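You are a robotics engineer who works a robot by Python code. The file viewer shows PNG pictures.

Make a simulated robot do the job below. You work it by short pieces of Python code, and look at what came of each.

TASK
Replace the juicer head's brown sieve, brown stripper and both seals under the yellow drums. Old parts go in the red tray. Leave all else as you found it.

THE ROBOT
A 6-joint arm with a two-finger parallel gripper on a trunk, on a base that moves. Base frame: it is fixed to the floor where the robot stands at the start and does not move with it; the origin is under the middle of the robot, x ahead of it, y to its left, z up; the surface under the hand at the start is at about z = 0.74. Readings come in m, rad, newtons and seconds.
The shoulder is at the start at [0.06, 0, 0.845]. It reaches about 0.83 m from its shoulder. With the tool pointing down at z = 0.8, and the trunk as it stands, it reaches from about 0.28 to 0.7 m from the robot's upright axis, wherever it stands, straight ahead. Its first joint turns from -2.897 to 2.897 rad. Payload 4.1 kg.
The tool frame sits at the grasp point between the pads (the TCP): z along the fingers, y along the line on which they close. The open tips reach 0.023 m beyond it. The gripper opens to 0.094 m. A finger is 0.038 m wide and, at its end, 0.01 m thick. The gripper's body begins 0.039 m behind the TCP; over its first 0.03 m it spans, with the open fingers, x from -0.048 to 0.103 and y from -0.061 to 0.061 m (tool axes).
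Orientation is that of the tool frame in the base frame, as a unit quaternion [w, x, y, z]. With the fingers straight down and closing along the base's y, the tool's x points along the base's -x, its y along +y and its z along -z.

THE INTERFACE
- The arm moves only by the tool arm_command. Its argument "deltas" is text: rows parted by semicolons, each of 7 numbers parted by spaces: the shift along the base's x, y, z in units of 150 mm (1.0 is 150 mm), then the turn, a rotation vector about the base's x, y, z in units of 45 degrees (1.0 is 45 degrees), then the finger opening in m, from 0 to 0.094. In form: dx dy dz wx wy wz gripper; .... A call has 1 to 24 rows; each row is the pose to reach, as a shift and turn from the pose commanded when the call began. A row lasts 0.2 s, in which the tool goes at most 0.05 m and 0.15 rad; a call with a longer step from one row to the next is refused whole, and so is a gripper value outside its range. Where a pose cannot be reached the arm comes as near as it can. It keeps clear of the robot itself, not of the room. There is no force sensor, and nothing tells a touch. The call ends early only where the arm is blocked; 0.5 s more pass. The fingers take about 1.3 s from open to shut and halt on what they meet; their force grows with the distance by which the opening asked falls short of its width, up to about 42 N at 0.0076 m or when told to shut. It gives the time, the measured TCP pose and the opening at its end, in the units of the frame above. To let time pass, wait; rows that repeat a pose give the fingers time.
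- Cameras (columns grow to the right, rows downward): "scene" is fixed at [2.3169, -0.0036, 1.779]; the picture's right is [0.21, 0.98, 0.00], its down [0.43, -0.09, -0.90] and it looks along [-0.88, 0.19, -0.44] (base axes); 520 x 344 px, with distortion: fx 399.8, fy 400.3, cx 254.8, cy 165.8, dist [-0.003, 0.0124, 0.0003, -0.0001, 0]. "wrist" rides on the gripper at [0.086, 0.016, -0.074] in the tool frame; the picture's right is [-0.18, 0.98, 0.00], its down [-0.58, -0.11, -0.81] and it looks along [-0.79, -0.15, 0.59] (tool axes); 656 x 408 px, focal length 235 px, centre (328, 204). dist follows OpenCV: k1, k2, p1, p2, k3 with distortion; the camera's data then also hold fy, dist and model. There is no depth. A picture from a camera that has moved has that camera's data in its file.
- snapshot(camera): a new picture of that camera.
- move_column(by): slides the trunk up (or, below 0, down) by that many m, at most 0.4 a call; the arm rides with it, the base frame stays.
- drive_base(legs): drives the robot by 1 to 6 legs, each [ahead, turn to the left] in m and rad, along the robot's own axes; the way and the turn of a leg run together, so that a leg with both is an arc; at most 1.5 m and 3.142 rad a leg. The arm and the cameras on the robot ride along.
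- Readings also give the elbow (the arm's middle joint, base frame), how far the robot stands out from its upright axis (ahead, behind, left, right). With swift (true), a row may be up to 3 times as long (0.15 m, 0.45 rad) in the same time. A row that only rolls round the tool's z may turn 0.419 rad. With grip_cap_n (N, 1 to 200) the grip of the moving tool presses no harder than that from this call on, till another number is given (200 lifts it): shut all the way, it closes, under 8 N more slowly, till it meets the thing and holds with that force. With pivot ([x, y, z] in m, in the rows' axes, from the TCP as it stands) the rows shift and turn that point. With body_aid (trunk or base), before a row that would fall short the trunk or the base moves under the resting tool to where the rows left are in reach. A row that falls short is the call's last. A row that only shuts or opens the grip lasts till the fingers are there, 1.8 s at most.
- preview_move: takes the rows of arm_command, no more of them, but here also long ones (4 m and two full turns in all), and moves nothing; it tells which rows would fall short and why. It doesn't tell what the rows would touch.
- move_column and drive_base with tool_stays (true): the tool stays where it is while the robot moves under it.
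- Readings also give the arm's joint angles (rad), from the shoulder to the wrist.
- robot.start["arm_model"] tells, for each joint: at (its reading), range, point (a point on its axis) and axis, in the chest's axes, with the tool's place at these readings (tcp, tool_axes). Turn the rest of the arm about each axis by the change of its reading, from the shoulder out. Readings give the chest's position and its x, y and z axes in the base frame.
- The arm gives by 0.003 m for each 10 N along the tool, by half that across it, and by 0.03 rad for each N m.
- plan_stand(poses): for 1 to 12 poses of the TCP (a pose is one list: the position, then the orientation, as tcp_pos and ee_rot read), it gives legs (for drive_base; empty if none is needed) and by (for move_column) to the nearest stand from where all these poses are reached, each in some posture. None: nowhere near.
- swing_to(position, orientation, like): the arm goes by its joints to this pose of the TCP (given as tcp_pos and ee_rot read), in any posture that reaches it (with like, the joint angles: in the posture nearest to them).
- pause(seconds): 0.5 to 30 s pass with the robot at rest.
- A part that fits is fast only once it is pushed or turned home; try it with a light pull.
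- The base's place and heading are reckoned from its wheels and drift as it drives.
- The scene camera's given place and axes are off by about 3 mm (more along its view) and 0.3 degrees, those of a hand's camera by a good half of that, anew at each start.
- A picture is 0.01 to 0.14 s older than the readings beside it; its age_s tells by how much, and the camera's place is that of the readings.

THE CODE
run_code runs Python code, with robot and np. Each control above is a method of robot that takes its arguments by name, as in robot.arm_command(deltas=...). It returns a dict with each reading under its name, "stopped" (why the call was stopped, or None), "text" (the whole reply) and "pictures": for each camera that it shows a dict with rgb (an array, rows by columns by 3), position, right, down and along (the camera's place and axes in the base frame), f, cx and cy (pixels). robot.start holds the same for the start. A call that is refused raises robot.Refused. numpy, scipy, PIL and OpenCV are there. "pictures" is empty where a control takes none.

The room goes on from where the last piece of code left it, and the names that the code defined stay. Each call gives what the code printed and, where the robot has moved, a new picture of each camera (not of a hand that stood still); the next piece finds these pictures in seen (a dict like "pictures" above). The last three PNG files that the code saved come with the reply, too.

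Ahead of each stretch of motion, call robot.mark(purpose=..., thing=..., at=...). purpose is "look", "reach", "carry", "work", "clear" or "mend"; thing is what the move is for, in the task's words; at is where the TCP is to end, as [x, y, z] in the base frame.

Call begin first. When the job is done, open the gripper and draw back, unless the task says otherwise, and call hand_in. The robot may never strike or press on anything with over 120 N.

Request:
begin()

```text
The code runs in /workdir/runs/start0.
time: 0.0
tcp_pos: [0.4529, 0.1991, 0.9703]
ee_rot: [0.0, 0.0, 1.0, 0.0]
gripper_width: 0.0938
joint angles: [-0.469, 0.213, 0.0, 1.452, 0.0, 1.477, 0.469]
elbow: [0.1485, 0.047, 1.1455]
trunk travel left (down, up): [-0.275, 0.315]
robot x, y, heading: [-0.0008, 0.0012, 0.007]
stands out: [0.502, 0.255, 0.268, 0.268]
chest position: [0.0006, -0.0002, 0.8448]
chest axes: [[1.0, 0.0, 0.0], [0.0, 1.0, -0.0001], [0.0, 0.0001, 1.0]]
at 0 s; pictures: scene, wrist
```

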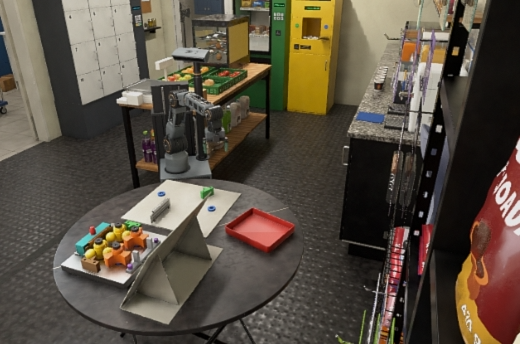

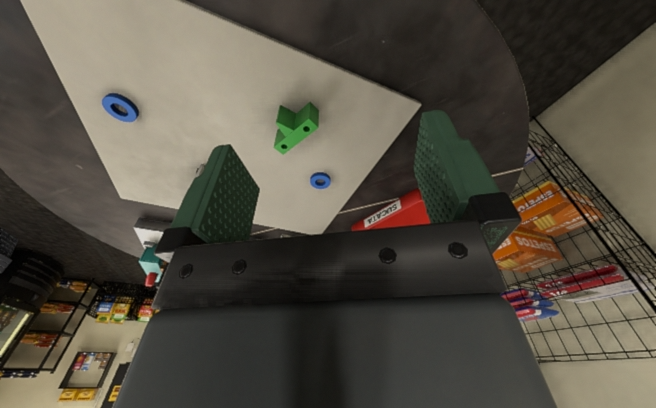

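```python
from PIL import Image
import cv2
s=robot.start
print(s.keys())
for k,v in s.items():
    if k not in('pictures',): print(k, v)
for c,p in s['pictures'].items():
    print(c,{k:(v if k!='rgb' else v.shape) for k,v in p.items()})
def save(p,name,box=None,sc=3):
    im=Image.fromarray(p['rgb'])
    if box: im=im.crop(box)
    im=im.resize((int(im.width*sc),int(im.height*sc)),Image.LANCZOS)
    im.save(name)
save(s['pictures']['scene'],'a.png',(40,150,320,344),5)
save(s['pictures']['scene'],'b.png',(50,205,180,305),10)
save(s['pictures']['wrist'],'c.png',None,2)
```

```text
dict_keys(['stopped', 'text', 'time', 'tcp_pos', 'ee_rot', 'gripper_width', 'joint angles', 'elbow', 'trunk travel left (down, up)', 'robot x, y, heading', 'stands out', 'chest position', 'chest axes', 'pictures', 'arm_model'])
stopped None
text time: 0.0
tcp_pos: [0.4529, 0.1991, 0.9703]
ee_rot: [0.0, 0.0, 1.0, 0.0]
gripper_width: 0.0938
joint angles: [-0.469, 0.213, 0.0, 1.452, 0.0, 1.477, 0.469]
elbow: [0.1485, 0.047, 1.1455]
trunk travel left (down, up): [-0.275, 0.315]
robot x, y, heading: [-0.0008, 0.0012, 0.007]
stands out: [0.502, 0.255, 0.268, 0.268]
chest position: [0.0006, -0.0002, 0.8448]
chest axes: [[1.0, 0.0, 0.0], [0.0, 1.0, -0.0001], [0.0, 0.0001, 1.0]]
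time 0.0
tcp_pos [0.4529, 0.1991, 0.9703]
ee_rot [0.0, 0.0, 1.0, 0.0]
gripper_width 0.0938
joint angles [-0.469, 0.213, 0.0, 1.452, 0.0, 1.477, 0.469]
elbow [0.1485, 0.047, 1.1455]
trunk travel left (down, up) [-0.275, 0.315]
robot x, y, heading [-0.0008, 0.0012, 0.007]
stands out [0.502, 0.255, 0.268, 0.268]
chest position [0.0006, -0.0002, 0.8448]
chest axes [[1.0, 0.0, 0.0], [0.0, 1.0, -0.0001], [0.0, 0.0001, 1.0]]
arm_model {'at': [-0.4688, 0.21206, 0.0, 1.45281, 0.0, 1.47655, 0.4688], 'range': [[-2.86234, 2.86234], [-1.46608, 2.05949], [0.0, 0.0], [0.03491, 2.56563], [-2.86234, 2.86234], [-2.00713, 2.00713], [-3.00197, 3.00197]], 'point': [[0.06, -0.0001, -0.1608], [0.06, -0.0001, 0.0001], [0.0776, 0.0088, 0.0916], [0.1502, 0.0456, 0.2976], [0.249, 0.0956, 0.3235], [0.4524, 0.1986, 0.302], [0.4524, 0.1987, 0.232]], 'axis': [[0.0, 0.0001, -1.0], [-0.4518, 0.8921, 0.0001], [0.0, 0.0, 0.0], [-0.4518, 0.8921, 0.0001], [0.8881, 0.4498, -0.094], [-0.4518, 0.8921, 0.0001], [0.0001, 0.0001, -1.0]], 'slides': [False, False, False, False, False, False, False], 'tcp': [0.4525, 0.1987, 0.125], 'tool_axes': [[-1.0, 0.0, -0.0001], [0.0, 1.0, 0.0001], [0.0001, 0.0001, -1.0]]}
scene {'position': array([ 2.3169, -0.0036,  1.779 ]), 'right': array([0.2115, 0.9774, 0.    ]), 'down': array([ 0.4301, -0.0931, -0.898 ]), 'along': array([-0.8776,  0.1899, -0.4401]), 'f': 399.8, 'cx': 254.8, 'cy': 165.8, 'fy': 400.3, 'dist': array([-0.003 ,  0.0124,  0.0003, -0.0001,  0.    ]), 'model': 'radial', 'age_s': 0.097, 'rgb': (344, 520, 3)}
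wrist {'position': array([0.3654, 0.2153, 1.045 ]), 'right': array([ 0.1842,  0.9829, -0.    ]), 'down': array([ 0.5809, -0.1089,  0.8065]), 'along': array([ 0.7928, -0.1486, -0.5911]), 'f': 234.7, 'cx': 328.0, 'cy': 204.0, 'age_s': 0.083, 'rgb': (408, 656, 3)}
at 0 s; pictures: a.png, b.png, c.png
```

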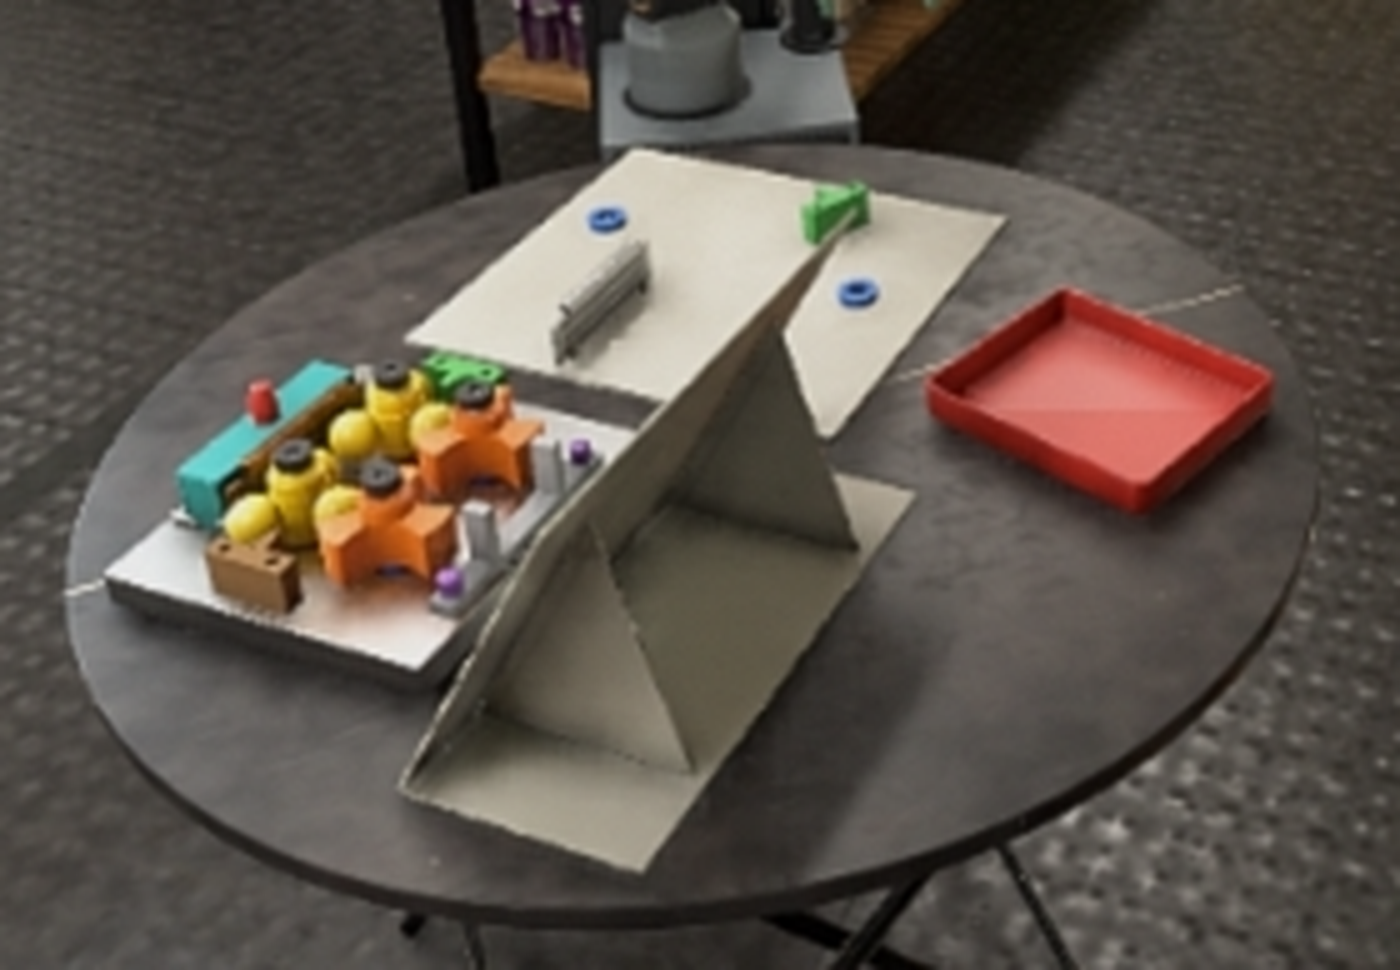

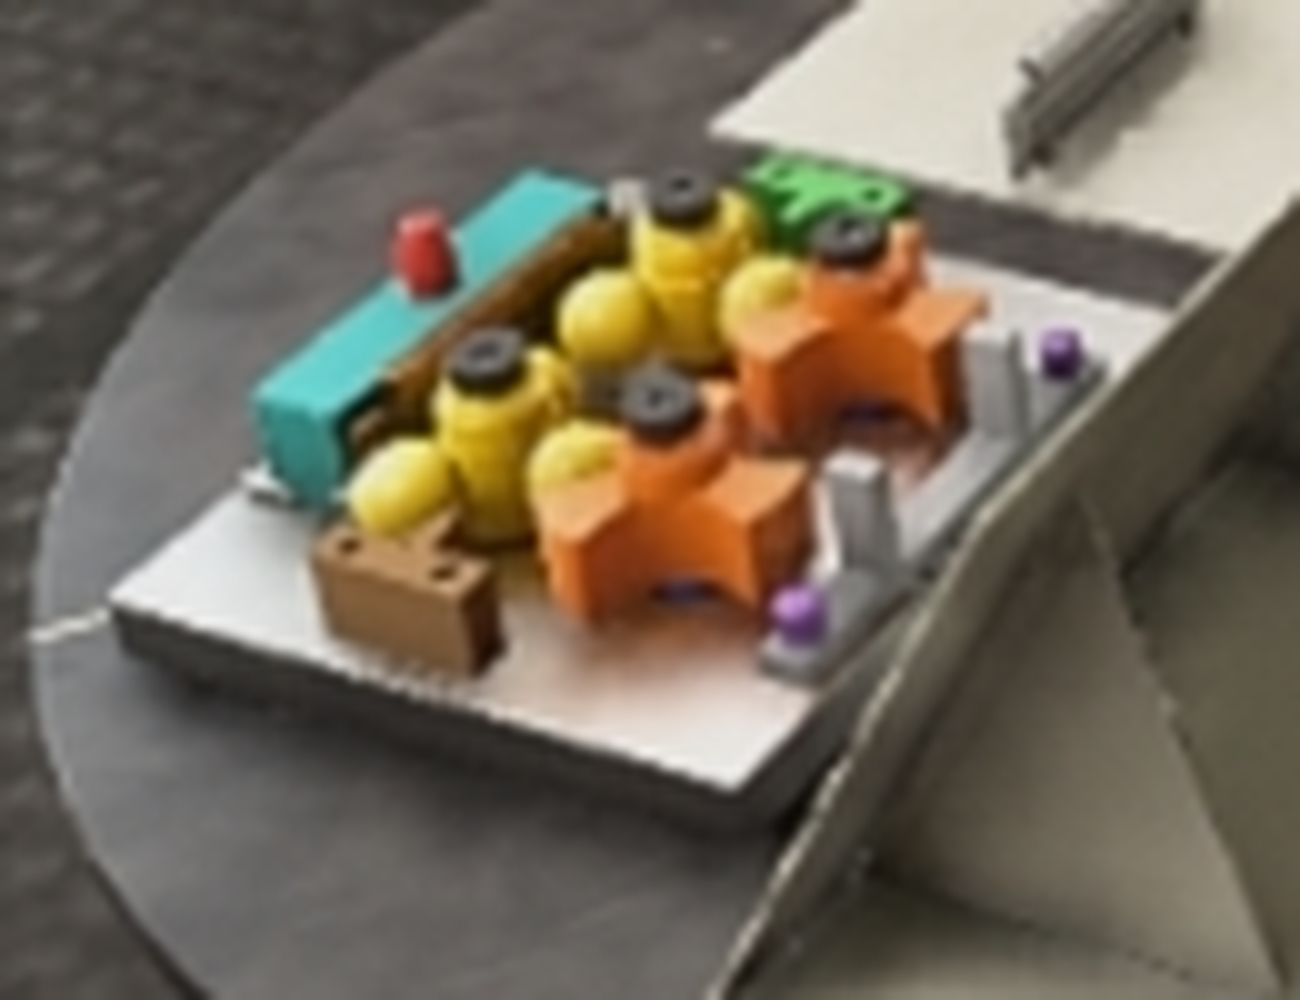

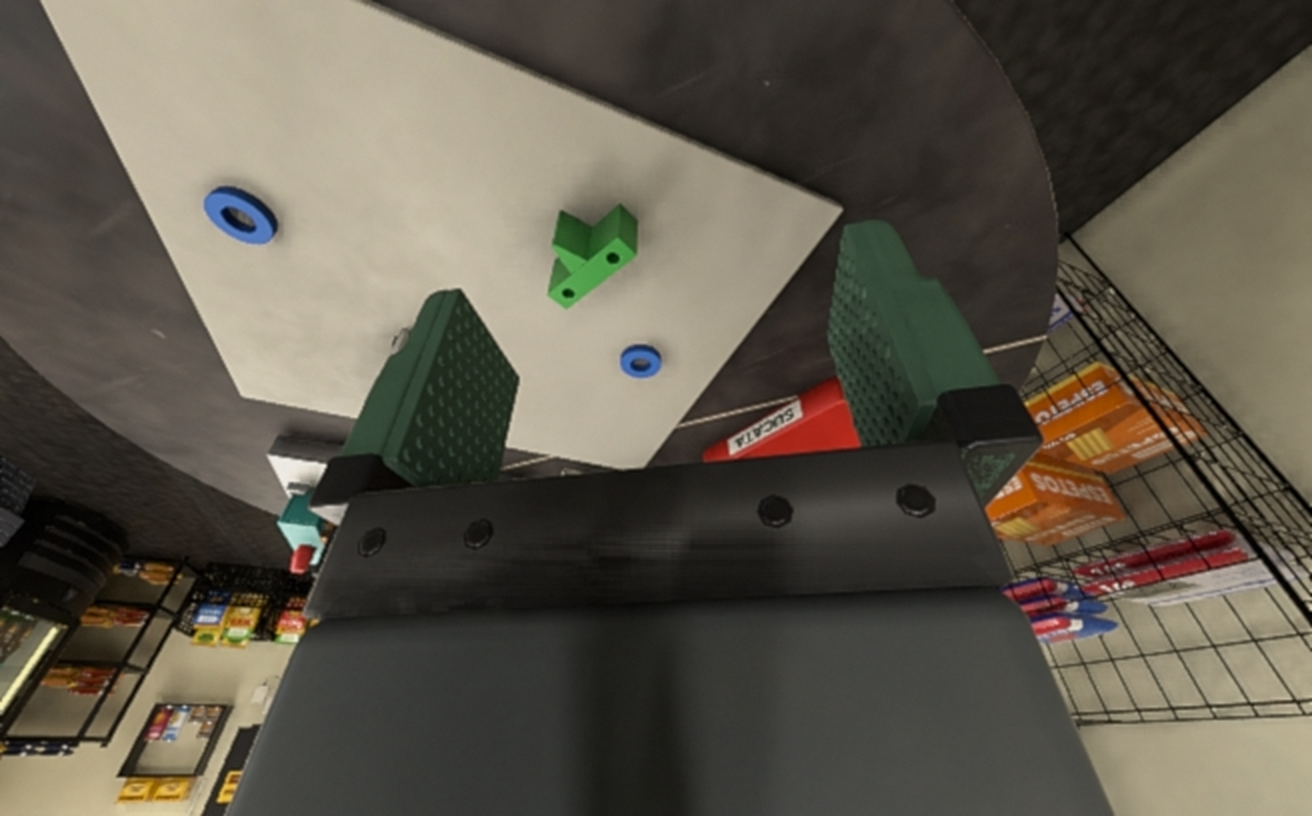

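```python
from scipy.spatial.transform import Rotation as Rot
def ray(p,u,v):
    fx=p['f']; fy=p.get('fy',fx)
    if 'dist' in p:
        K=np.array([[fx,0,p['cx']],[0,fy,p['cy']],[0,0,1.]])
        x,y=cv2.undistortPoints(np.array([[[u,v]]],float),K,np.array(p['dist']))[0,0]
    else:
        x=(u-p['cx'])/fx; y=(v-p['cy'])/fy
    d=np.array(p['along'])+x*np.array(p['right'])+y*np.array(p['down'])
    return np.array(p['position']),d/np.linalg.norm(d)
def onz(p,u,v,z):
    o,d=ray(p,u,v); return o+d*(z-o[2])/d[2]
def proj(p,X):
    X=np.atleast_2d(X)-np.array(p['position'])
    zc=X@np.array(p['along']); x=X@np.array(p['right'])/zc; y=X@np.array(p['down'])/zc
    if 'dist' in p:
        k1,k2,p1,p2,k3=p['dist']; r2=x*x+y*y; k=1+k1*r2+k2*r2*r2+k3*r2**3
        x,y=x*k+2*p1*x*y+p2*(r2+2*x*x), y*k+p1*(r2+2*y*y)+2*p2*x*y
    return np.c_[p['cx']+p['f']*x,p['cy']+p.get('fy',p['f'])*y]
def tri(obs):
    A=np.zeros((3,3));b=np.zeros(3)
    R=[]
    for p,u,v in obs:
        o,d=ray(p,u,v); M=np.eye(3)-np.outer(d,d); A+=M; b+=M@o; R.append((o,M))
    X=np.linalg.solve(A,b)
    return X,[round(float(np.linalg.norm(M@(X-o)))*1000,1) for o,M in R]
np.set_printoptions(precision=4,suppress=True,linewidth=160)
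S0=s['pictures']['scene'];W0=s['pictures']['wrist']
def A(u,v): return (40+u/5-0.5,150+v/5-0.5)
def B(u,v): return (50+u/10-0.5,205+v/10-0.5)
def C(u,v): return (u/2-.5,v/2-.5)
print('seal1',tri([(S0,*A(607,217)),(W0,*C(240,215))]))
print('seal2',tri([(S0,*A(858,291)),(W0,*C(641,361))]))
print('matcorner',tri([(S0,*A(1005,217)),(W0,*C(842,208))]))
print('matcorner',tri([(S0,*A(405,340)),(W0,*C(242,397))]))
print('redknob',tri([(S0,*B(420,220)),(W0,*C(299,570))]))
for n,uv in dict(mat1=(632,150),mat2=(1005,217),mat3=(828,438),mat4=(405,340),sg1=(400,792),sg2=(643,872),sg3=(915,492),tl=(65,590),tr=(1320,480),tn=(750,145),tf=(650,910),tray1=(930,410),tray2=(1140,512),tray3=(1272,415),sieve1=(560,362),sieve2=(645,292)).items():
    print(n,onz(S0,*A(*uv),0.74))
for n,uv in dict(pl1=(110,600),pl2=(735,790),pl3=(1170,320)).items():
    print(n,onz(S0,*B(*uv),0.76))
for n,uv in dict(y1=(485,350),y2=(680,185),o1=(660,395),o2=(848,232)).items():
    print(n,onz(S0,*B(*uv),0.84))
```

```text
seal1 (array([ 0.487 , -0.0949,  0.7558]), [3.4, 3.4])
seal2 (array([0.6778, 0.1393, 0.7555]), [2.5, 2.5])
matcorner (array([0.5588, 0.3032, 0.7508]), [1.7, 1.7])
matcorner (array([ 0.6645, -0.2807,  0.7483]), [2.1, 2.1])
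redknob (array([ 0.8836, -0.3579,  0.8562]), [4.1, 4.1])
mat1 [ 0.3089 -0.0712  0.74  ]
mat2 [0.5412 0.3047 0.74  ]
mat3 [0.8844 0.0861 0.74  ]
mat4 [ 0.6481 -0.2847  0.74  ]
sg1 [ 1.2261 -0.2416  0.74  ]
sg2 [ 1.3315 -0.0804  0.74  ]
sg3 [0.9746 0.1493 0.74  ]
tl [ 0.9554 -0.5137  0.74  ]
tr [1.0306 0.484  0.74  ]
tn [0.3246 0.0569 0.74  ]
tf [ 1.3636 -0.0767  0.74  ]
tray1 [0.8622 0.1786 0.74  ]
tray2 [1.0398 0.3261 0.74  ]
tray3 [0.9334 0.4721 0.74  ]
sieve1 [ 0.716  -0.1426  0.74  ]
sieve2 [ 0.6102 -0.0636  0.74  ]
pl1 [ 0.9696 -0.4779  0.76  ]
pl2 [ 1.1288 -0.2346  0.76  ]
pl3 [ 0.8729 -0.0758  0.76  ]
y1 [ 0.9498 -0.3301  0.84  ]
y2 [ 0.8486 -0.2664  0.84  ]
o1 [ 0.9937 -0.2611  0.84  ]
o2 [ 0.8979 -0.1967  0.84  ]
at 0 s; pictures: none, as the robot has not moved
```

```python
save(S0,'a.png',(100,30,260,220),6)
save(S0,'b.png',(0,100,400,344),3.5)
# top-down rectification
def ortho(p,z,x0,x1,y0,y1,res=0.001,name=None):
    xs=np.arange(x1,x0,-res); ys=np.arange(y1,y0,-res)
    Y,X=np.meshgrid(ys,xs)
    P=np.c_[X.ravel(),Y.ravel(),np.full(X.size,z)]
    uv=proj(p,P).astype(np.float32)
    behind=((P-p['position'])@p['along'])<0.01
    uv[behind]=-10
    im=cv2.remap(p['rgb'],uv[:,0].reshape(X.shape),uv[:,1].reshape(X.shape),cv2.INTER_CUBIC)
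    im=np.ascontiguousarray(im)
    st=0.1 if (x1-x0)>0.5 else 0.02
    for x in np.arange(np.ceil(x0/st)*st,x1,st):
        r=int((x1-x)/res); cv2.line(im,(0,r),(12,r),(255,255,0),1); cv2.putText(im,'%.2f'%x,(14,r+4),0,0.4,(255,255,0),1)
    for y in np.arange(np.ceil(y0/st)*st,y1,st):
        c=int((y1-y)/res); cv2.line(im,(c,0),(c,12),(255,255,0),1); cv2.putText(im,'%.2f'%y,(c-15,24),0,0.4,(255,255,0),1)
    if name: Image.fromarray(im).save(name)
    return im
ortho(S0,0.747,0.2,1.5,-0.65,0.65,0.0012,'c.png');
```

```text
at 0 s; pictures: a.png, b.png, c.png
```

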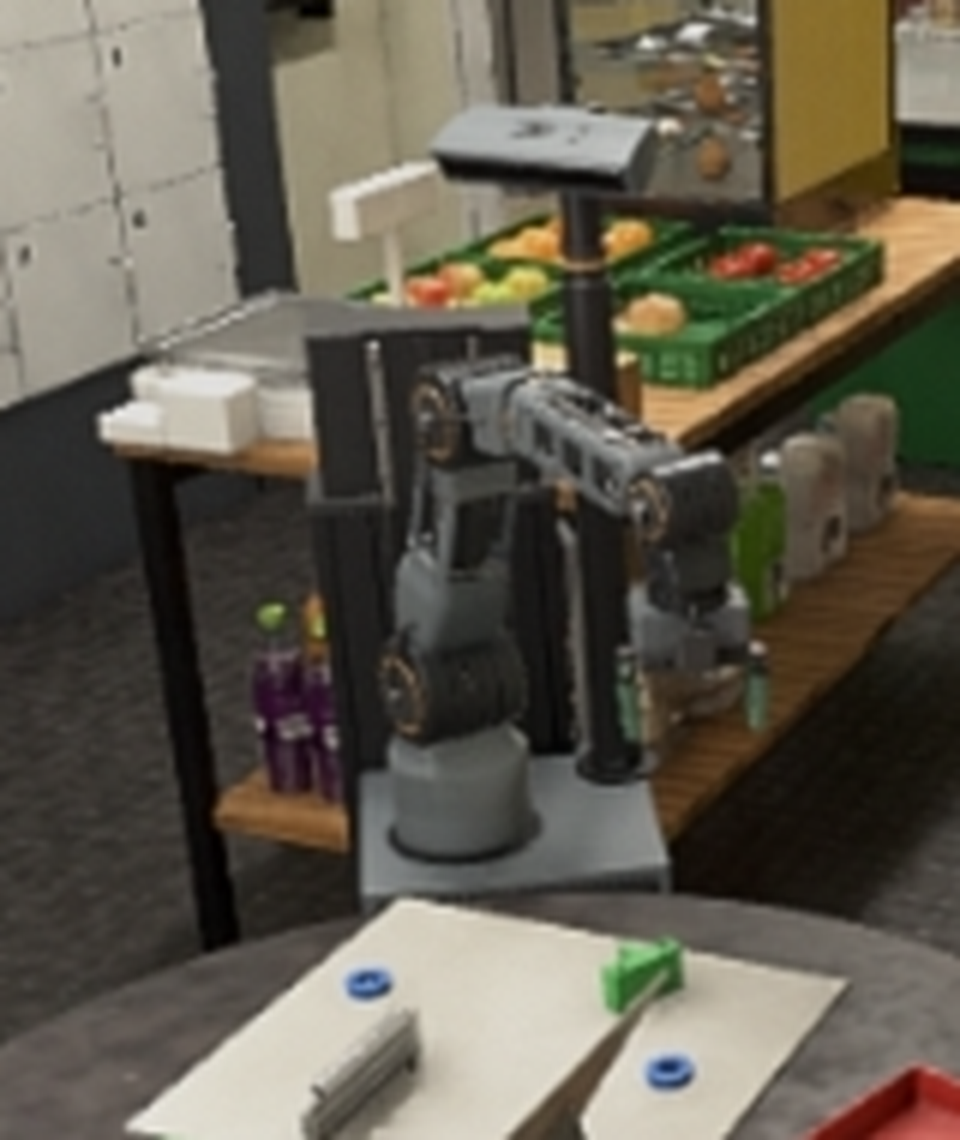

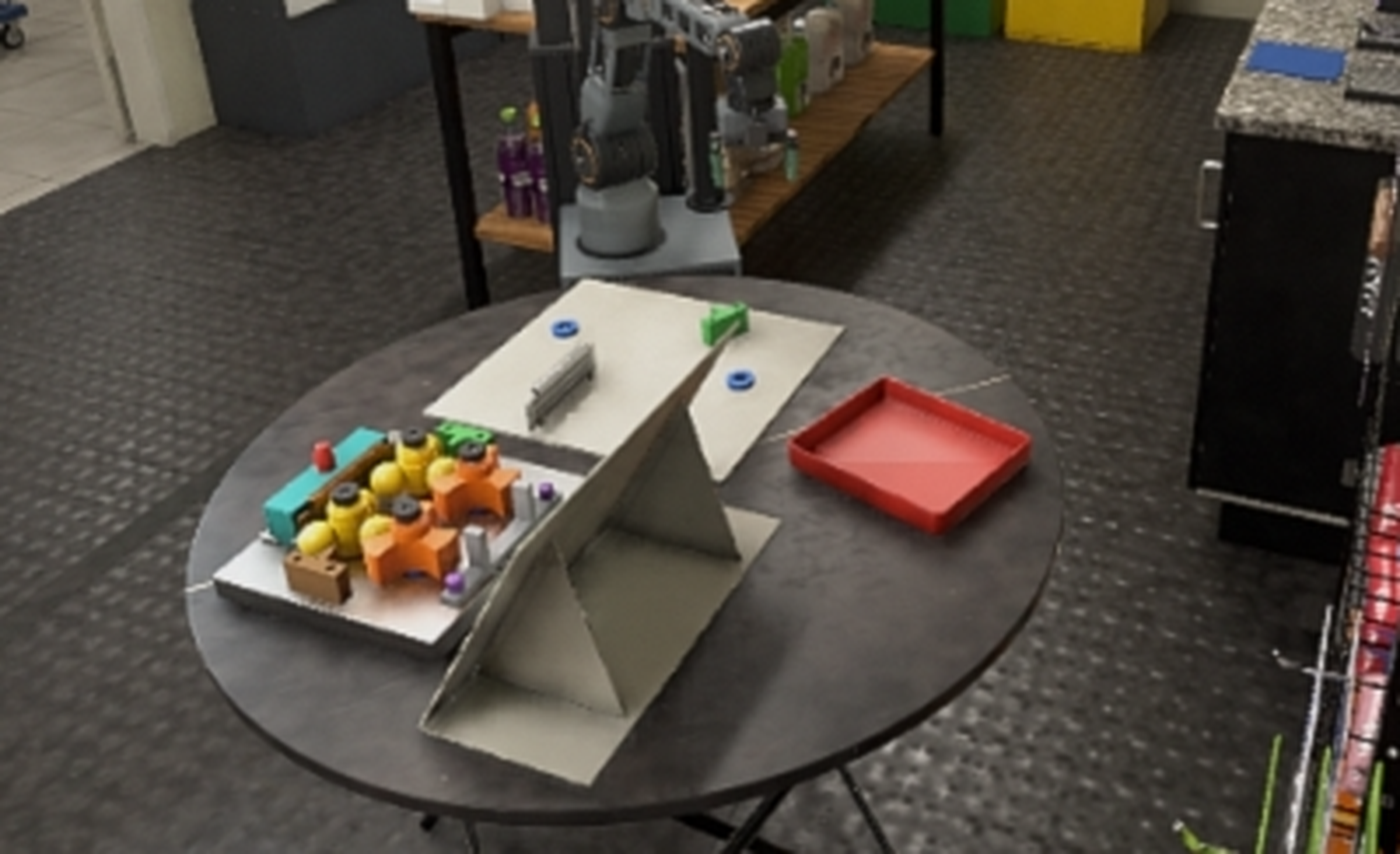

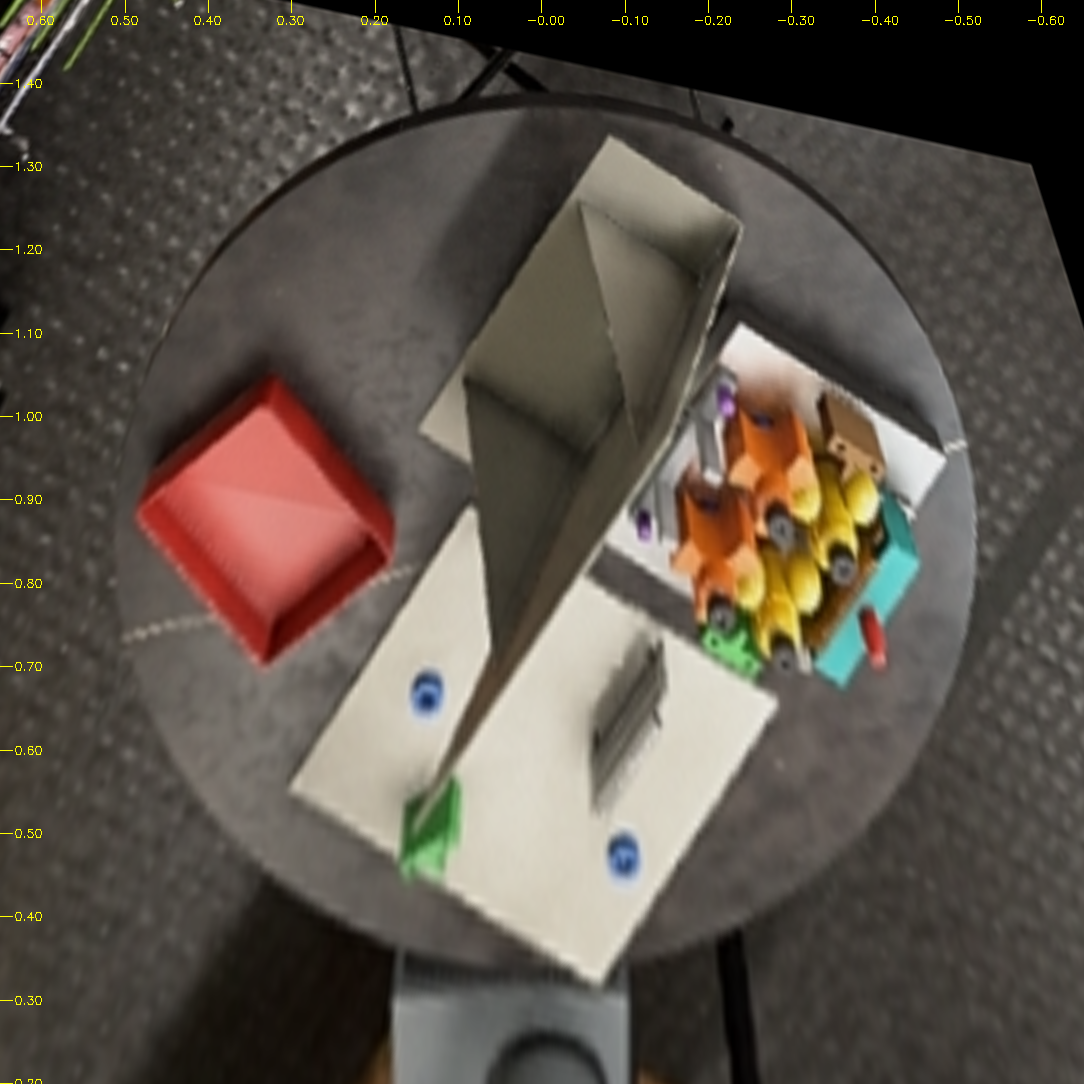

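```python
save(S0,'a.png',(90,300,290,344),7)
print('foot',onz(S0,121,336,0.0), onz(S0,121,336,0.02))
def A2(u,v): return (100+u/6-.5,30+v/6-.5)
for z in (0.64,0.66,0.68):
    print(z,[onz(S0,*A2(*uv),z) for uv in[(362,897),(668,865),(465,820),(612,765)]])
# sign top edge: on the plane
for z in (0.95,1.0,1.05):
    print(z,onz(S0,*A(865,210),z),onz(S0,*A(540,540),z))
print('bench leg',onz(S0,*A2(220,945),0.0))
print(robot.plan_stand(poses=[[0.98,-0.37,0.8,0,0,1,0],[0.85,-0.27,0.8,0,0,1,0],[0.66,-0.1,0.78,0,0,1,0]]))
```

```text
foot [ 0.6592 -0.3859  0.    ] [ 0.6779 -0.3816  0.02  ]
0.64 [array([ 0.1013, -0.1136,  0.64  ]), array([0.0963, 0.1969, 0.64  ]), array([-0.0555, -0.0046,  0.64  ]), array([-0.1631,  0.1634,  0.64  ])]
0.66 [array([ 0.1402, -0.1116,  0.66  ]), array([0.1353, 0.1934, 0.66  ]), array([-0.0138, -0.0046,  0.66  ]), array([-0.1196,  0.1605,  0.66  ])]
0.68 [array([ 0.1791, -0.1097,  0.68  ]), array([0.1743, 0.1899, 0.68  ]), array([ 0.0278, -0.0046,  0.68  ]), array([-0.076 ,  0.1576,  0.68  ])]
0.95 [0.864  0.1305 0.95  ] [ 1.2439 -0.1239  0.95  ]
1.0 [0.9516 0.1224 1.    ] [ 1.3086 -0.1167  1.    ]
1.05 [1.0392 0.1143 1.05  ] [ 1.3733 -0.1094  1.05  ]
bench leg [-1.0307 -0.3869  0.    ]
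{'stopped': None, 'text': 'legs: [[0.0, -0.876], [0.5858, 0.0], [0.0, 1.138]]\nby: 0.0', 'legs': [[0.0, -0.876], [0.5858, 0.0], [0.0, 1.138]], 'by': 0.0, 'pictures': {}}
at 0 s; pictures: scene, wrist, a.png
```

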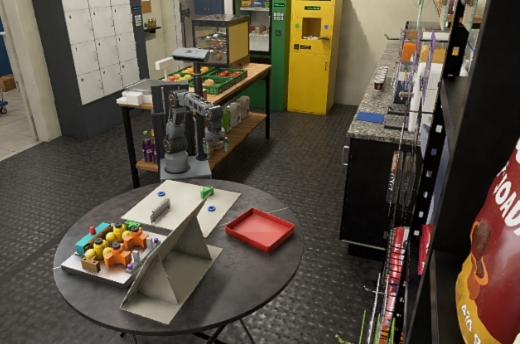

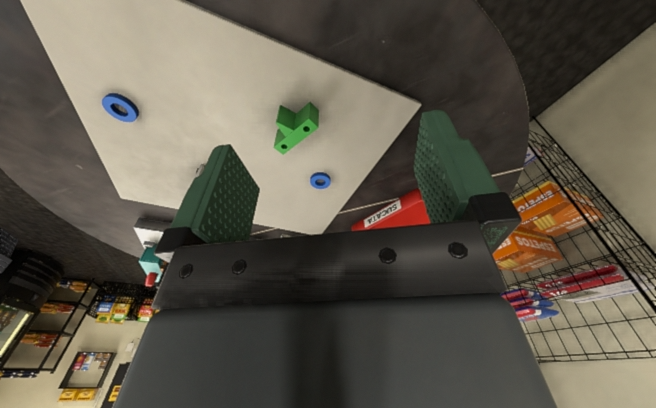

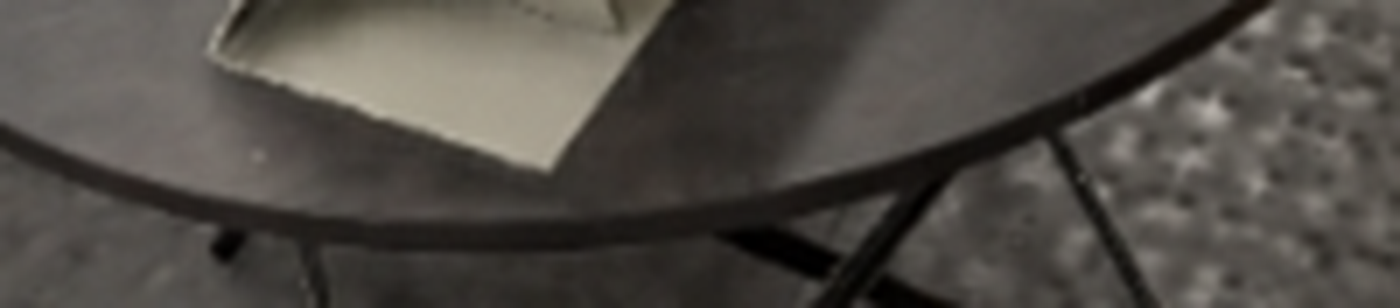

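```python
TC=np.array([0.855,-0.005]); RR=0.755
th=np.radians(62.5)
P=TC-RR*np.array([np.cos(th),np.sin(th)]); hd=np.pi/2+th
p0=np.array(s['robot x, y, heading'])
ch=p0[:2]-P; cd=np.arctan2(ch[1],ch[0]); h0=2*cd-hd; turn=hd-h0
L=np.linalg.norm(ch)*(turn/2)/np.sin(turn/2)
print(P,np.degrees([hd,h0,turn]),L)
robot.mark(purpose='look',thing='juicer head and its instruction sign',at=[0.64,-0.19,0.97])
r=robot.drive_base(legs=[[0,float(h0-p0[2])]],tool_stays=True)
print(r['text'])
```

```text
[ 0.5064 -0.6747] [152.5   101.268  51.232] 0.8738440911132566
time: 14.8
tcp_pos: [0.4416, 0.2244, 0.9701]
ee_rot: [-0.001, -0.028, 1.0, -0.001]
gripper_width: 0.0938
joint angles: [1.466, 0.374, 0.0, 1.232, -0.002, 1.541, 0.295]
elbow: [0.1258, 0.1104, 1.1245]
trunk travel left (down, up): [-0.275, 0.315]
robot x, y, heading: [-0.0018, -0.0002, 1.818]
stands out: [0.263, 0.263, 0.268, 0.533]
chest position: [0.0007, -0.0003, 0.8448]
chest axes: [[-0.2435, 0.9699, 0.0001], [-0.9699, -0.2435, 0.0001], [0.0001, 0.0, 1.0]]
at 15 s; pictures: scene, wrist
```

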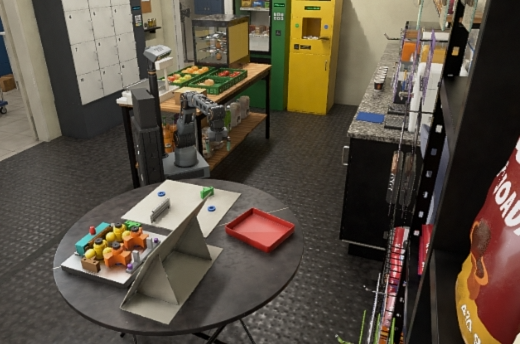

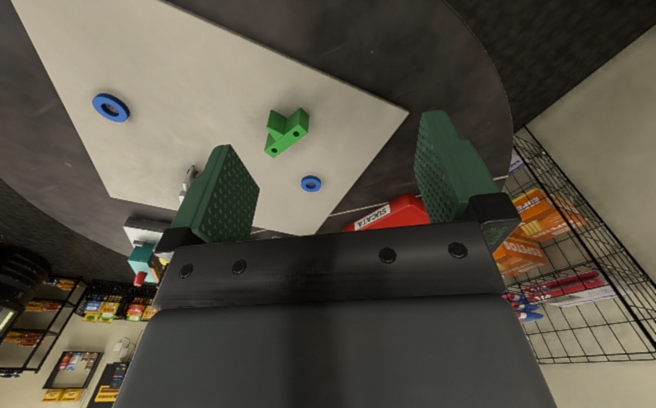

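```python
W1=seen['wrist'];S1=seen['scene']
def blobs(p,lo,hi,amin=20):
    hsv=cv2.cvtColor(p['rgb'],cv2.COLOR_RGB2HSV)
    m=cv2.inRange(hsv,np.array(lo),np.array(hi))
    cs,_=cv2.findContours(m,cv2.RETR_EXTERNAL,cv2.CHAIN_APPROX_NONE)
    out=[]
    for c in cs:
        M=cv2.moments(c)
        if M['m00']>amin: out.append((M['m10']/M['m00'],M['m01']/M['m00'],M['m00']))
    return out
for W in (W0,W1):
    print([ (onz(W,u,v,0.755),a) for u,v,a in blobs(W,(100,120,60),(120,255,255),100) if v<220])
def arc_to(p0,P):
    ch=np.array(P)-np.array(p0[:2]); cd=np.arctan2(ch[1],ch[0])
    a=(cd-p0[2]+np.pi)%(2*np.pi)-np.pi; sg=1
    if abs(a)>np.pi/2: a=(a+2*np.pi)%(2*np.pi)-np.pi; sg=-1
    L=np.linalg.norm(ch)*(a/np.sin(a) if abs(a)>1e-6 else 1)
    return [float(sg*L),float(2*a)]
th=np.radians(63.5); P=TC-RR*np.array([np.cos(th),np.sin(th)])
leg=arc_to(r['robot x, y, heading'],P); print(P,leg)
r=robot.drive_base(legs=[leg]); print(r['text'])
```

```text
[(array([0.6788, 0.1415, 0.755 ]), 211.0), (array([ 0.4877, -0.0921,  0.755 ]), 552.0)]
[(array([0.675 , 0.1618, 0.755 ]), 196.0), (array([ 0.4907, -0.0769,  0.755 ]), 539.5)]
[ 0.5181 -0.6807] [-0.8802616314522813, 0.81046421349276]
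time: 19.6
tcp_pos: [0.6531, -0.2124, 0.9703]
ee_rot: [-0.001, -0.421, 0.907, -0.002]
gripper_width: 0.0938
joint angles: [1.466, 0.374, 0.0, 1.234, -0.002, 1.539, 0.295]
elbow: [0.5189, -0.5235, 1.1239]
trunk travel left (down, up): [-0.275, 0.315]
robot x, y, heading: [0.5136, -0.6833, 2.631]
stands out: [0.256, 0.257, 0.268, 0.533]
chest position: [0.5142, -0.6856, 0.8452]
chest axes: [[-0.872, 0.4895, -0.0002], [-0.4895, -0.872, 0.0001], [-0.0001, 0.0002, 1.0]]
cut short: leg 1
at 20 s; pictures: scene, wrist
```

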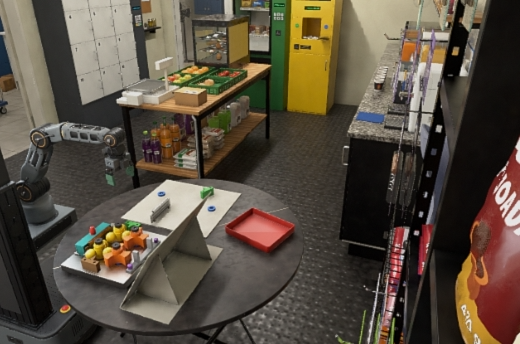

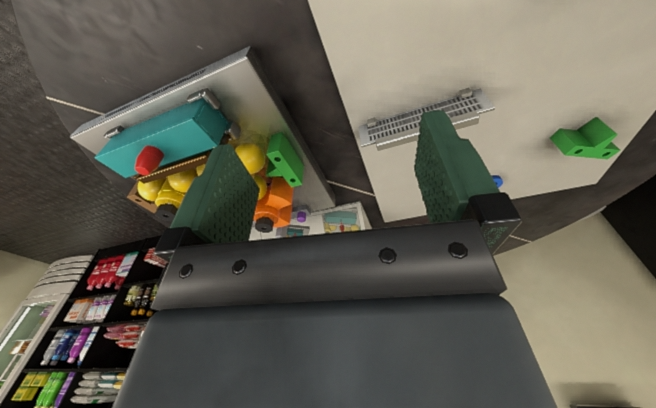

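```python
print(r['stopped'],r.keys())
W2=seen['wrist'];S2=seen['scene']
save(S2,'a.png',(0,110,200,344),5)
save(W2,'b.png',(40,20,640,260),3)
d=np.abs(S2['rgb'].astype(int)-S0['rgb'].astype(int)).sum(2)
Image.fromarray(np.clip(d*2,0,255).astype(np.uint8)).resize((1040,688)).save('c.png')
```

```text
None dict_keys(['stopped', 'text', 'time', 'tcp_pos', 'ee_rot', 'gripper_width', 'joint angles', 'elbow', 'trunk travel left (down, up)', 'robot x, y, heading', 'stands out', 'chest position', 'chest axes', 'cut short', 'pictures'])
at 20 s; pictures: a.png, b.png, c.png
```

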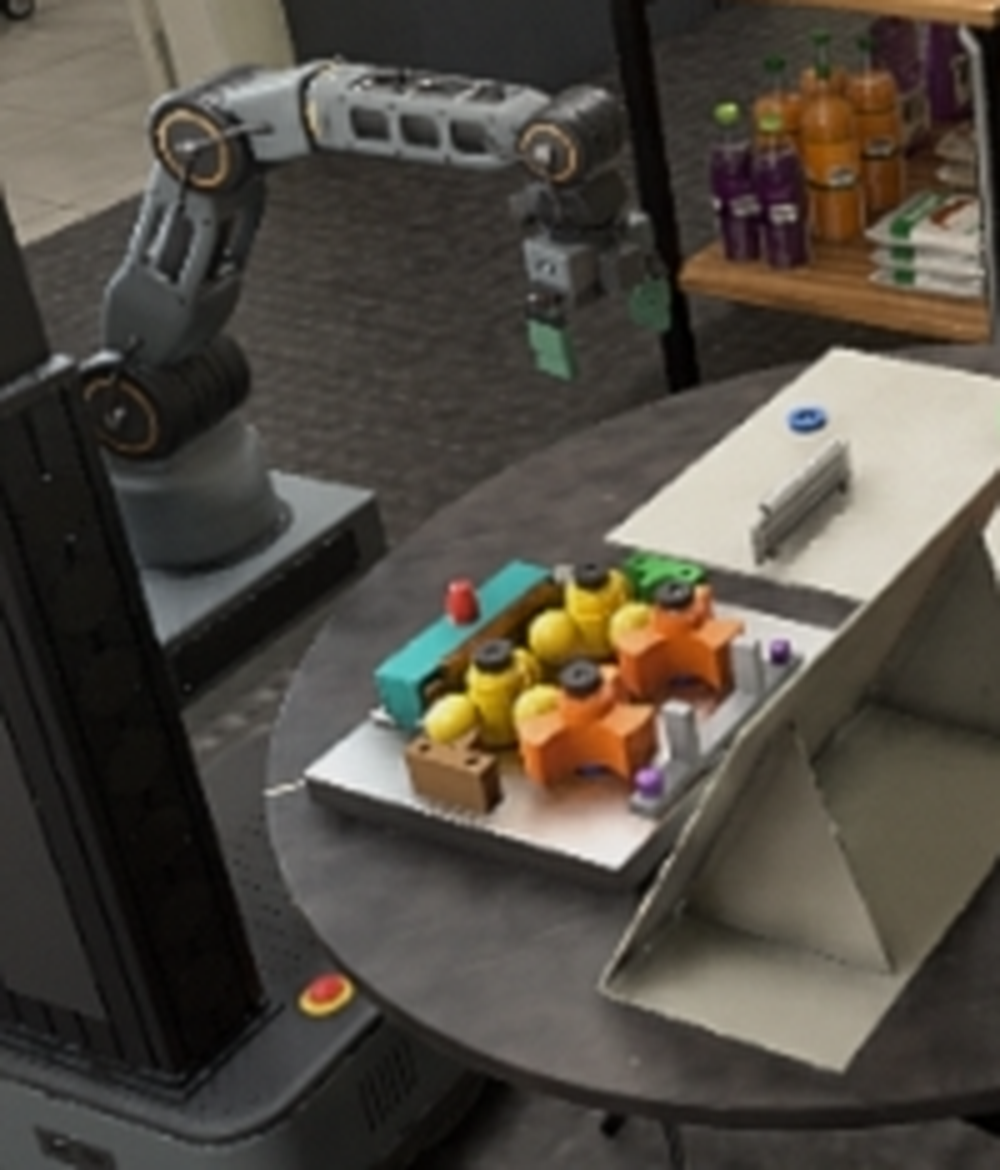

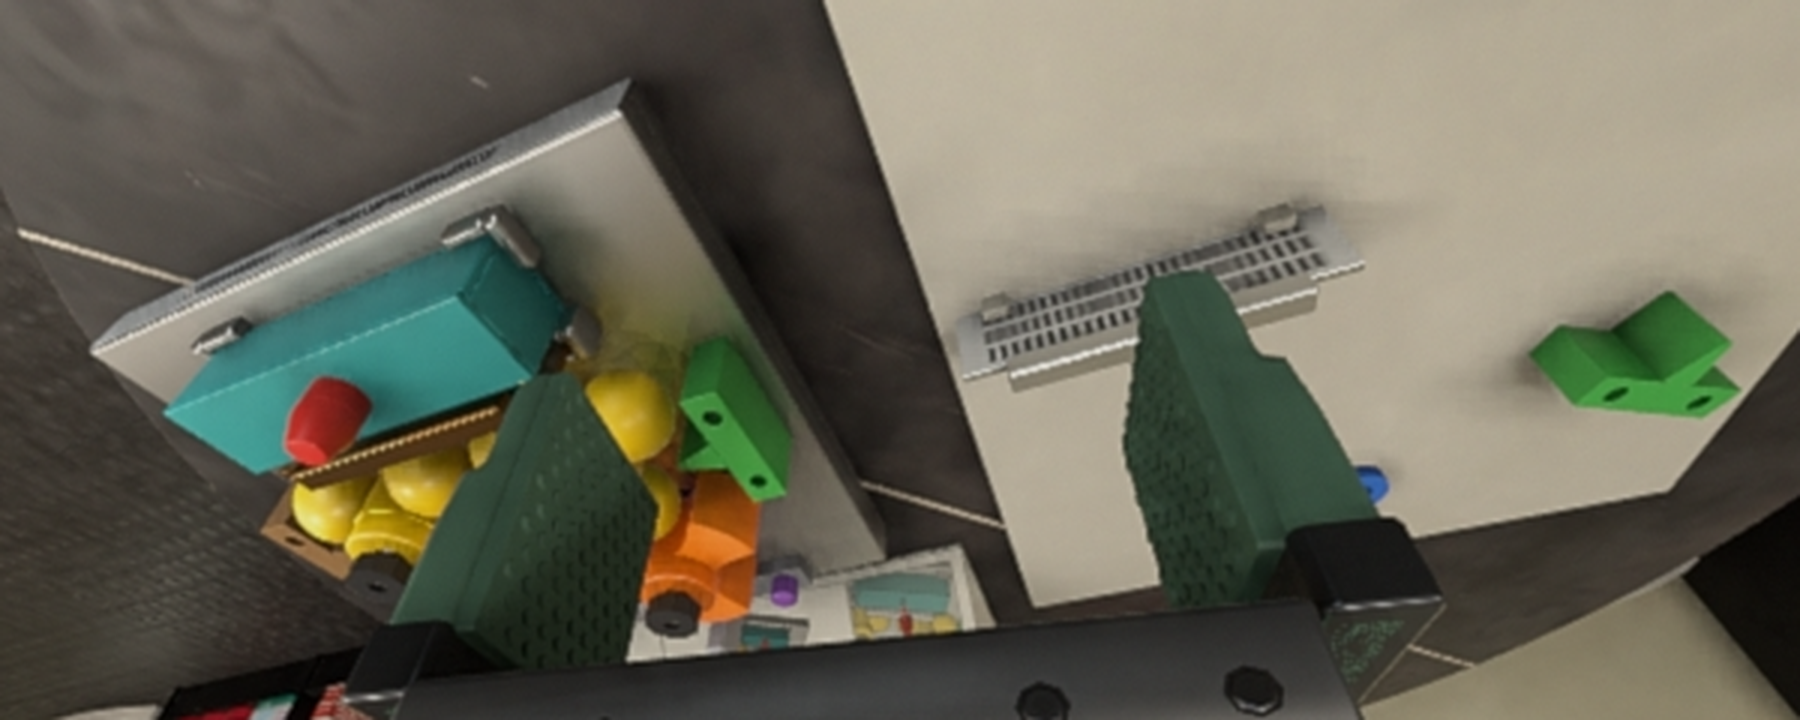

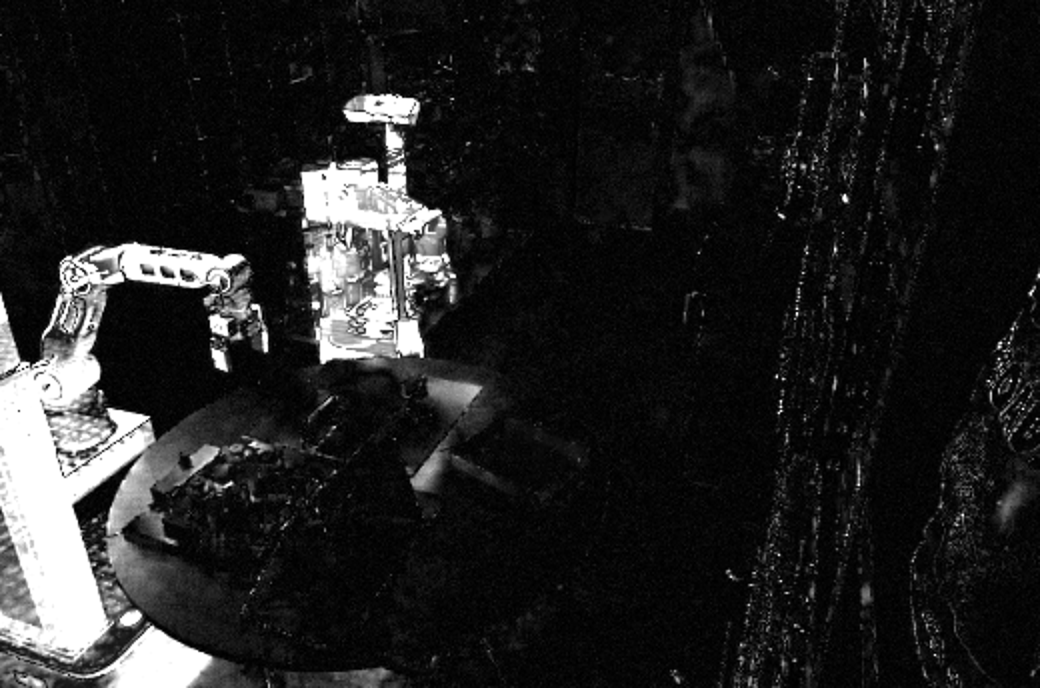

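```python
from scipy.spatial.transform import Slerp
def q2R(q): return Rot.from_quat([q[1],q[2],q[3],q[0]])
def R2q(R): x,y,z,w=R.as_quat(); return [float(w),float(x),float(y),float(z)]
def Rtool(yaw,tilt=0,roll=0):
    # yaw: heading (deg) of tool -x ('forward'); tilt: fingers pitched forward; roll: about forward axis
    return Rot.from_euler('z',yaw,degrees=True)*Rot.from_euler('x',roll,degrees=True)*Rot.from_euler('y',-tilt,degrees=True)*q2R([0,0,1,0])
class St: pass
st=St()
def sync(r):
    st.p=np.array(r['tcp_pos'],float); st.R=q2R(r['ee_rot']); st.r=r
sync(r); st.g=0.094
def plan(wps,v=0.045,w=0.13):
    # wps: list of (pos,R,grip[,v]) ; returns absolute rows
    rows=[];p,R,g=st.p,st.R,st.g
    for wp in wps:
        p1=p if wp[0] is None else np.array(wp[0],float); R1=R if wp[1] is None else wp[1]; g1=g if wp[2] is None else wp[2]
        vv=wp[3] if len(wp)>3 else v
        rv=(R1*R.inv()).as_rotvec()
        n=max(1,int(np.ceil(np.linalg.norm(p1-p)/vv-1e-6)),int(np.ceil(np.linalg.norm(rv)/w-1e-6)))
        for i in range(1,n+1):
            t=i/n; rows.append((p+(p1-p)*t,Rot.from_rotvec(rv*t)*R,g1))
        p,R,g=p1,R1,g1
    return rows
def txt(rows):
    return '; '.join(' '.join('%.5f'%x for x in [*((p-st.p)/0.15),*((R*st.R.inv()).as_rotvec()/(np.pi/4)),g]) for p,R,g in rows)
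def run(rows,quiet=False,**kw):
    while rows:
        ch,rows=rows[:24],rows[24:]
        r=robot.arm_command(deltas=txt(ch),**kw)
        st.p,st.R,st.g=ch[-1]; st.r=r
        e=np.array(r['tcp_pos'])-st.p; er=(q2R(r['ee_rot'])*st.R.inv()).as_rotvec()
        extra={k:v for k,v in r.items() if k not in s and k!='pictures'}
        if not quiet: print('t',r['time'],'tcp',r['tcp_pos'],'err mm',(e*1000).round(1),'deg',np.degrees(er).round(2),'grip',r['gripper_width'],'stop',r['stopped'],extra)
        if r['stopped'] or np.linalg.norm(e)>0.012:
            print('!!!',r['text']); sync(r); raise RuntimeError('stopped')
    return r
def go(*wps,v=0.045,w=0.13,**kw): return run(plan(wps,v,w),**kw)
def prev(*wps):
    rows=[];p,R,g=st.p,st.R,st.g
    for wp in wps:
        p=p if wp[0] is None else np.array(wp[0],float); R=R if wp[1] is None else wp[1]
        rows.append((p,R,g))
    print(robot.preview_move(deltas=txt(rows))['text'])
# camera in tool frame, from the given camera data
Rt=q2R(s['ee_rot']); 
CAMp=Rt.inv().apply(W0['position']-np.array(s['tcp_pos'])); CAMR=Rt.inv().as_matrix()@np.c_[W0['right'],W0['down'],W0['along']]
print(CAMp,CAMR)
def vcam(p,R):
    M=R.as_matrix()@CAMR
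    return dict(position=np.array(p)+R.apply(CAMp),right=M[:,0],down=M[:,1],along=M[:,2],f=234.7,cx=328.,cy=204.)
print(vcam(st.p,st.R),{k:v for k,v in W2.items() if k!='rgb'})
def B2(u,v): return (40+u/3-.5,20+v/3-.5)
print('plate',onz(W2,*B2(620,108),0.765),onz(W2,*B2(92,350),0.765),onz(W2,*B2(885,555),0.765))
print('mat',onz(W2,*B2(1037,607),0.748),onz(W2,*B2(1668,490),0.748))
print('sign corner',onz(W2,*B2(962,545),0.748))
sign=np.array([[0.865,-0.01,0.75],[1.226,-0.24,0.75],[0.95,0.12,1.0],[1.31,-0.117,1.0]])
for p,yaw,tl in [([0.95,-0.26,1.03],55,40),([0.93,-0.25,1.03],55,45),([0.95,-0.25,1.0],55,50)]:
    print(proj(vcam(p,Rtool(yaw,tl)),sign).round(0).tolist())
    prev((np.array(p)-[0,0,0.13],Rtool(yaw,tl)))
```

```text
[ 0.0875  0.0162 -0.0747] [[-0.1842 -0.5809 -0.7928]
 [ 0.9829 -0.1089 -0.1486]
 [ 0.     -0.8065  0.5911]]
{'position': array([ 0.5843, -0.2684,  1.0453]), 'right': array([-0.6318,  0.7751, -0.0034]), 'down': array([0.4582, 0.377 , 0.8048]), 'along': array([ 0.6252,  0.507 , -0.5935]), 'f': 234.7, 'cx': 328.0, 'cy': 204.0} {'position': array([ 0.5843, -0.2671,  1.0448]), 'right': array([-0.6329,  0.7741, -0.0032]), 'down': array([0.458 , 0.3778, 0.8047]), 'along': array([ 0.6241,  0.5079, -0.5937]), 'f': 234.7, 'cx': 328.0, 'cy': 204.0, 'age_s': 0.104}
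plate [ 0.7252 -0.2674  0.765 ] [ 0.988  -0.4207  0.765 ] [ 0.8714 -0.0166  0.765 ]
mat [0.8652 0.1364 0.748 ] [0.5229 0.3337 0.748 ]
sign corner [0.8457 0.0324 0.748 ]
[[537.0, -133.0], [159.0, -8.0], [482.0, 153.0], [244.0, 185.0]]
every row is in reach
[[526.0, -175.0], [126.0, -30.0], [466.0, 139.0], [231.0, 172.0]]
every row is in reach
[[584.0, -219.0], [112.0, -43.0], [481.0, 139.0], [236.0, 172.0]]
every row is in reach
at 20 s; pictures: scene, wrist
```

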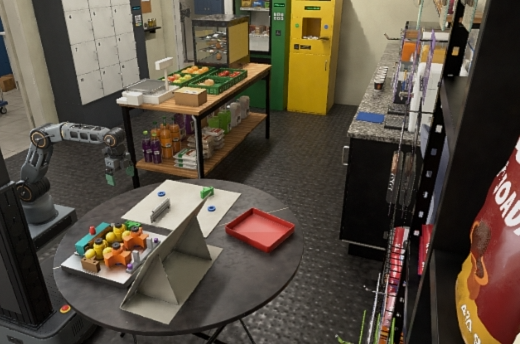

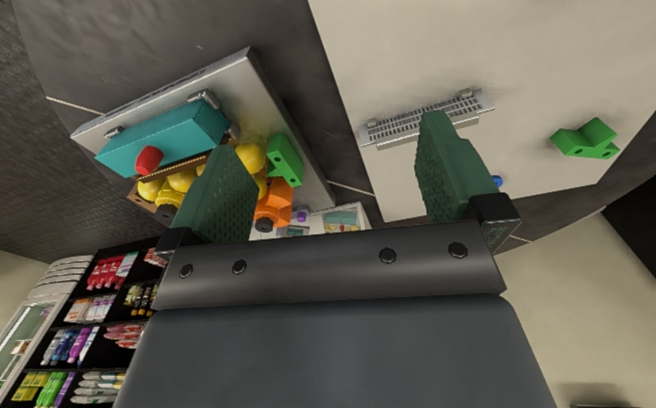

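```python
e1=np.array([0.864,-0.504,0]);e2=np.array([0.504,0.864,0]);ez=np.array([0,0,1.])
sg0=np.array([0.846,0.032,0.75]); sign=np.array([sg0,sg0+0.43*e1,sg0+0.155*e2+0.255*ez,sg0+0.43*e1+0.155*e2+0.255*ez])
pL=np.array([0.94,-0.19,0.99]);RL=Rtool(62,31)
print(proj(vcam(pL,RL),sign).round(0).tolist(),vcam(pL,RL)['position'])
prev((pL-[0,0,0.13],RL))
```

```text
[[495.0, -24.0], [146.0, 46.0], [465.0, 212.0], [222.0, 235.0]] [ 0.8724 -0.2826  1.009 ]
every row is in reach
at 20 s; pictures: scene, wrist
```

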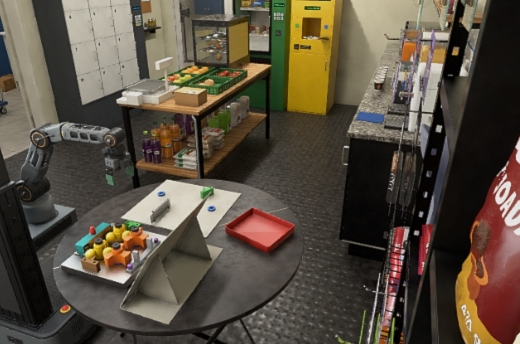

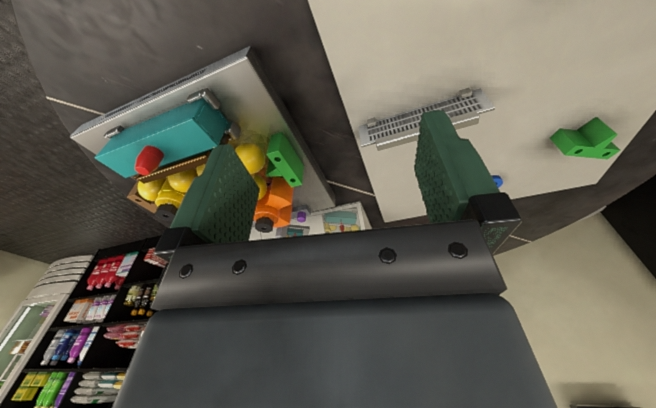

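```python
robot.mark(purpose='look',thing='instruction sign behind the juicer head',at=[0.94,-0.19,0.99])
r=robot.move_column(by=0.13); print(r['text']); sync(r)
r=go(([0.87,-0.25,1.02],Rtool(60,8),None))
W3=r['pictures']['wrist']
r=go((pL,Rtool(62,34),None))
W4=r['pictures']['wrist']
def saver(p,name,box=None,sc=3):
    im=Image.fromarray(p['rgb'])
    if box: im=im.crop(box)
    im=im.resize((int(im.width*sc),int(im.height*sc)),Image.LANCZOS).rotate(180)
    im.save(name)
saver(W3,'a.png',(60,0,600,260),3); saver(W4,'b.png',(100,0,560,260),4)
```

```text
time: 21.7
tcp_pos: [0.655, -0.2119, 1.1004]
ee_rot: [-0.001, -0.421, 0.907, -0.002]
gripper_width: 0.0938
joint angles: [1.468, 0.374, 0.0, 1.232, -0.002, 1.539, 0.293]
elbow: [0.5191, -0.5233, 1.2528]
trunk travel left (down, up): [-0.405, 0.185]
robot x, y, heading: [0.5136, -0.6833, 2.631]
stands out: [0.256, 0.257, 0.268, 0.533]
chest position: [0.5147, -0.6868, 0.9751]
chest axes: [[-0.8721, 0.4894, 0.0], [-0.4894, -0.8721, 0.0], [0.0001, 0.0, 1.0]]
t 23.4 tcp [0.8695, -0.2508, 1.0217] err mm [-0.5 -0.8  1.7] deg [-0.13  0.23  0.18] grip 0.0938 stop None {"joints allow a turn about the tool's z of": [3.142, -2.618]}
Traceback (most recent call last):
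  File "code10", line 5, in <module>
    W3=r['pictures']['wrist']
       ~~~~~~~~~~~~~^^^^^^^^^
KeyError: 'wrist'
at 23 s; pictures: scene, wrist
```

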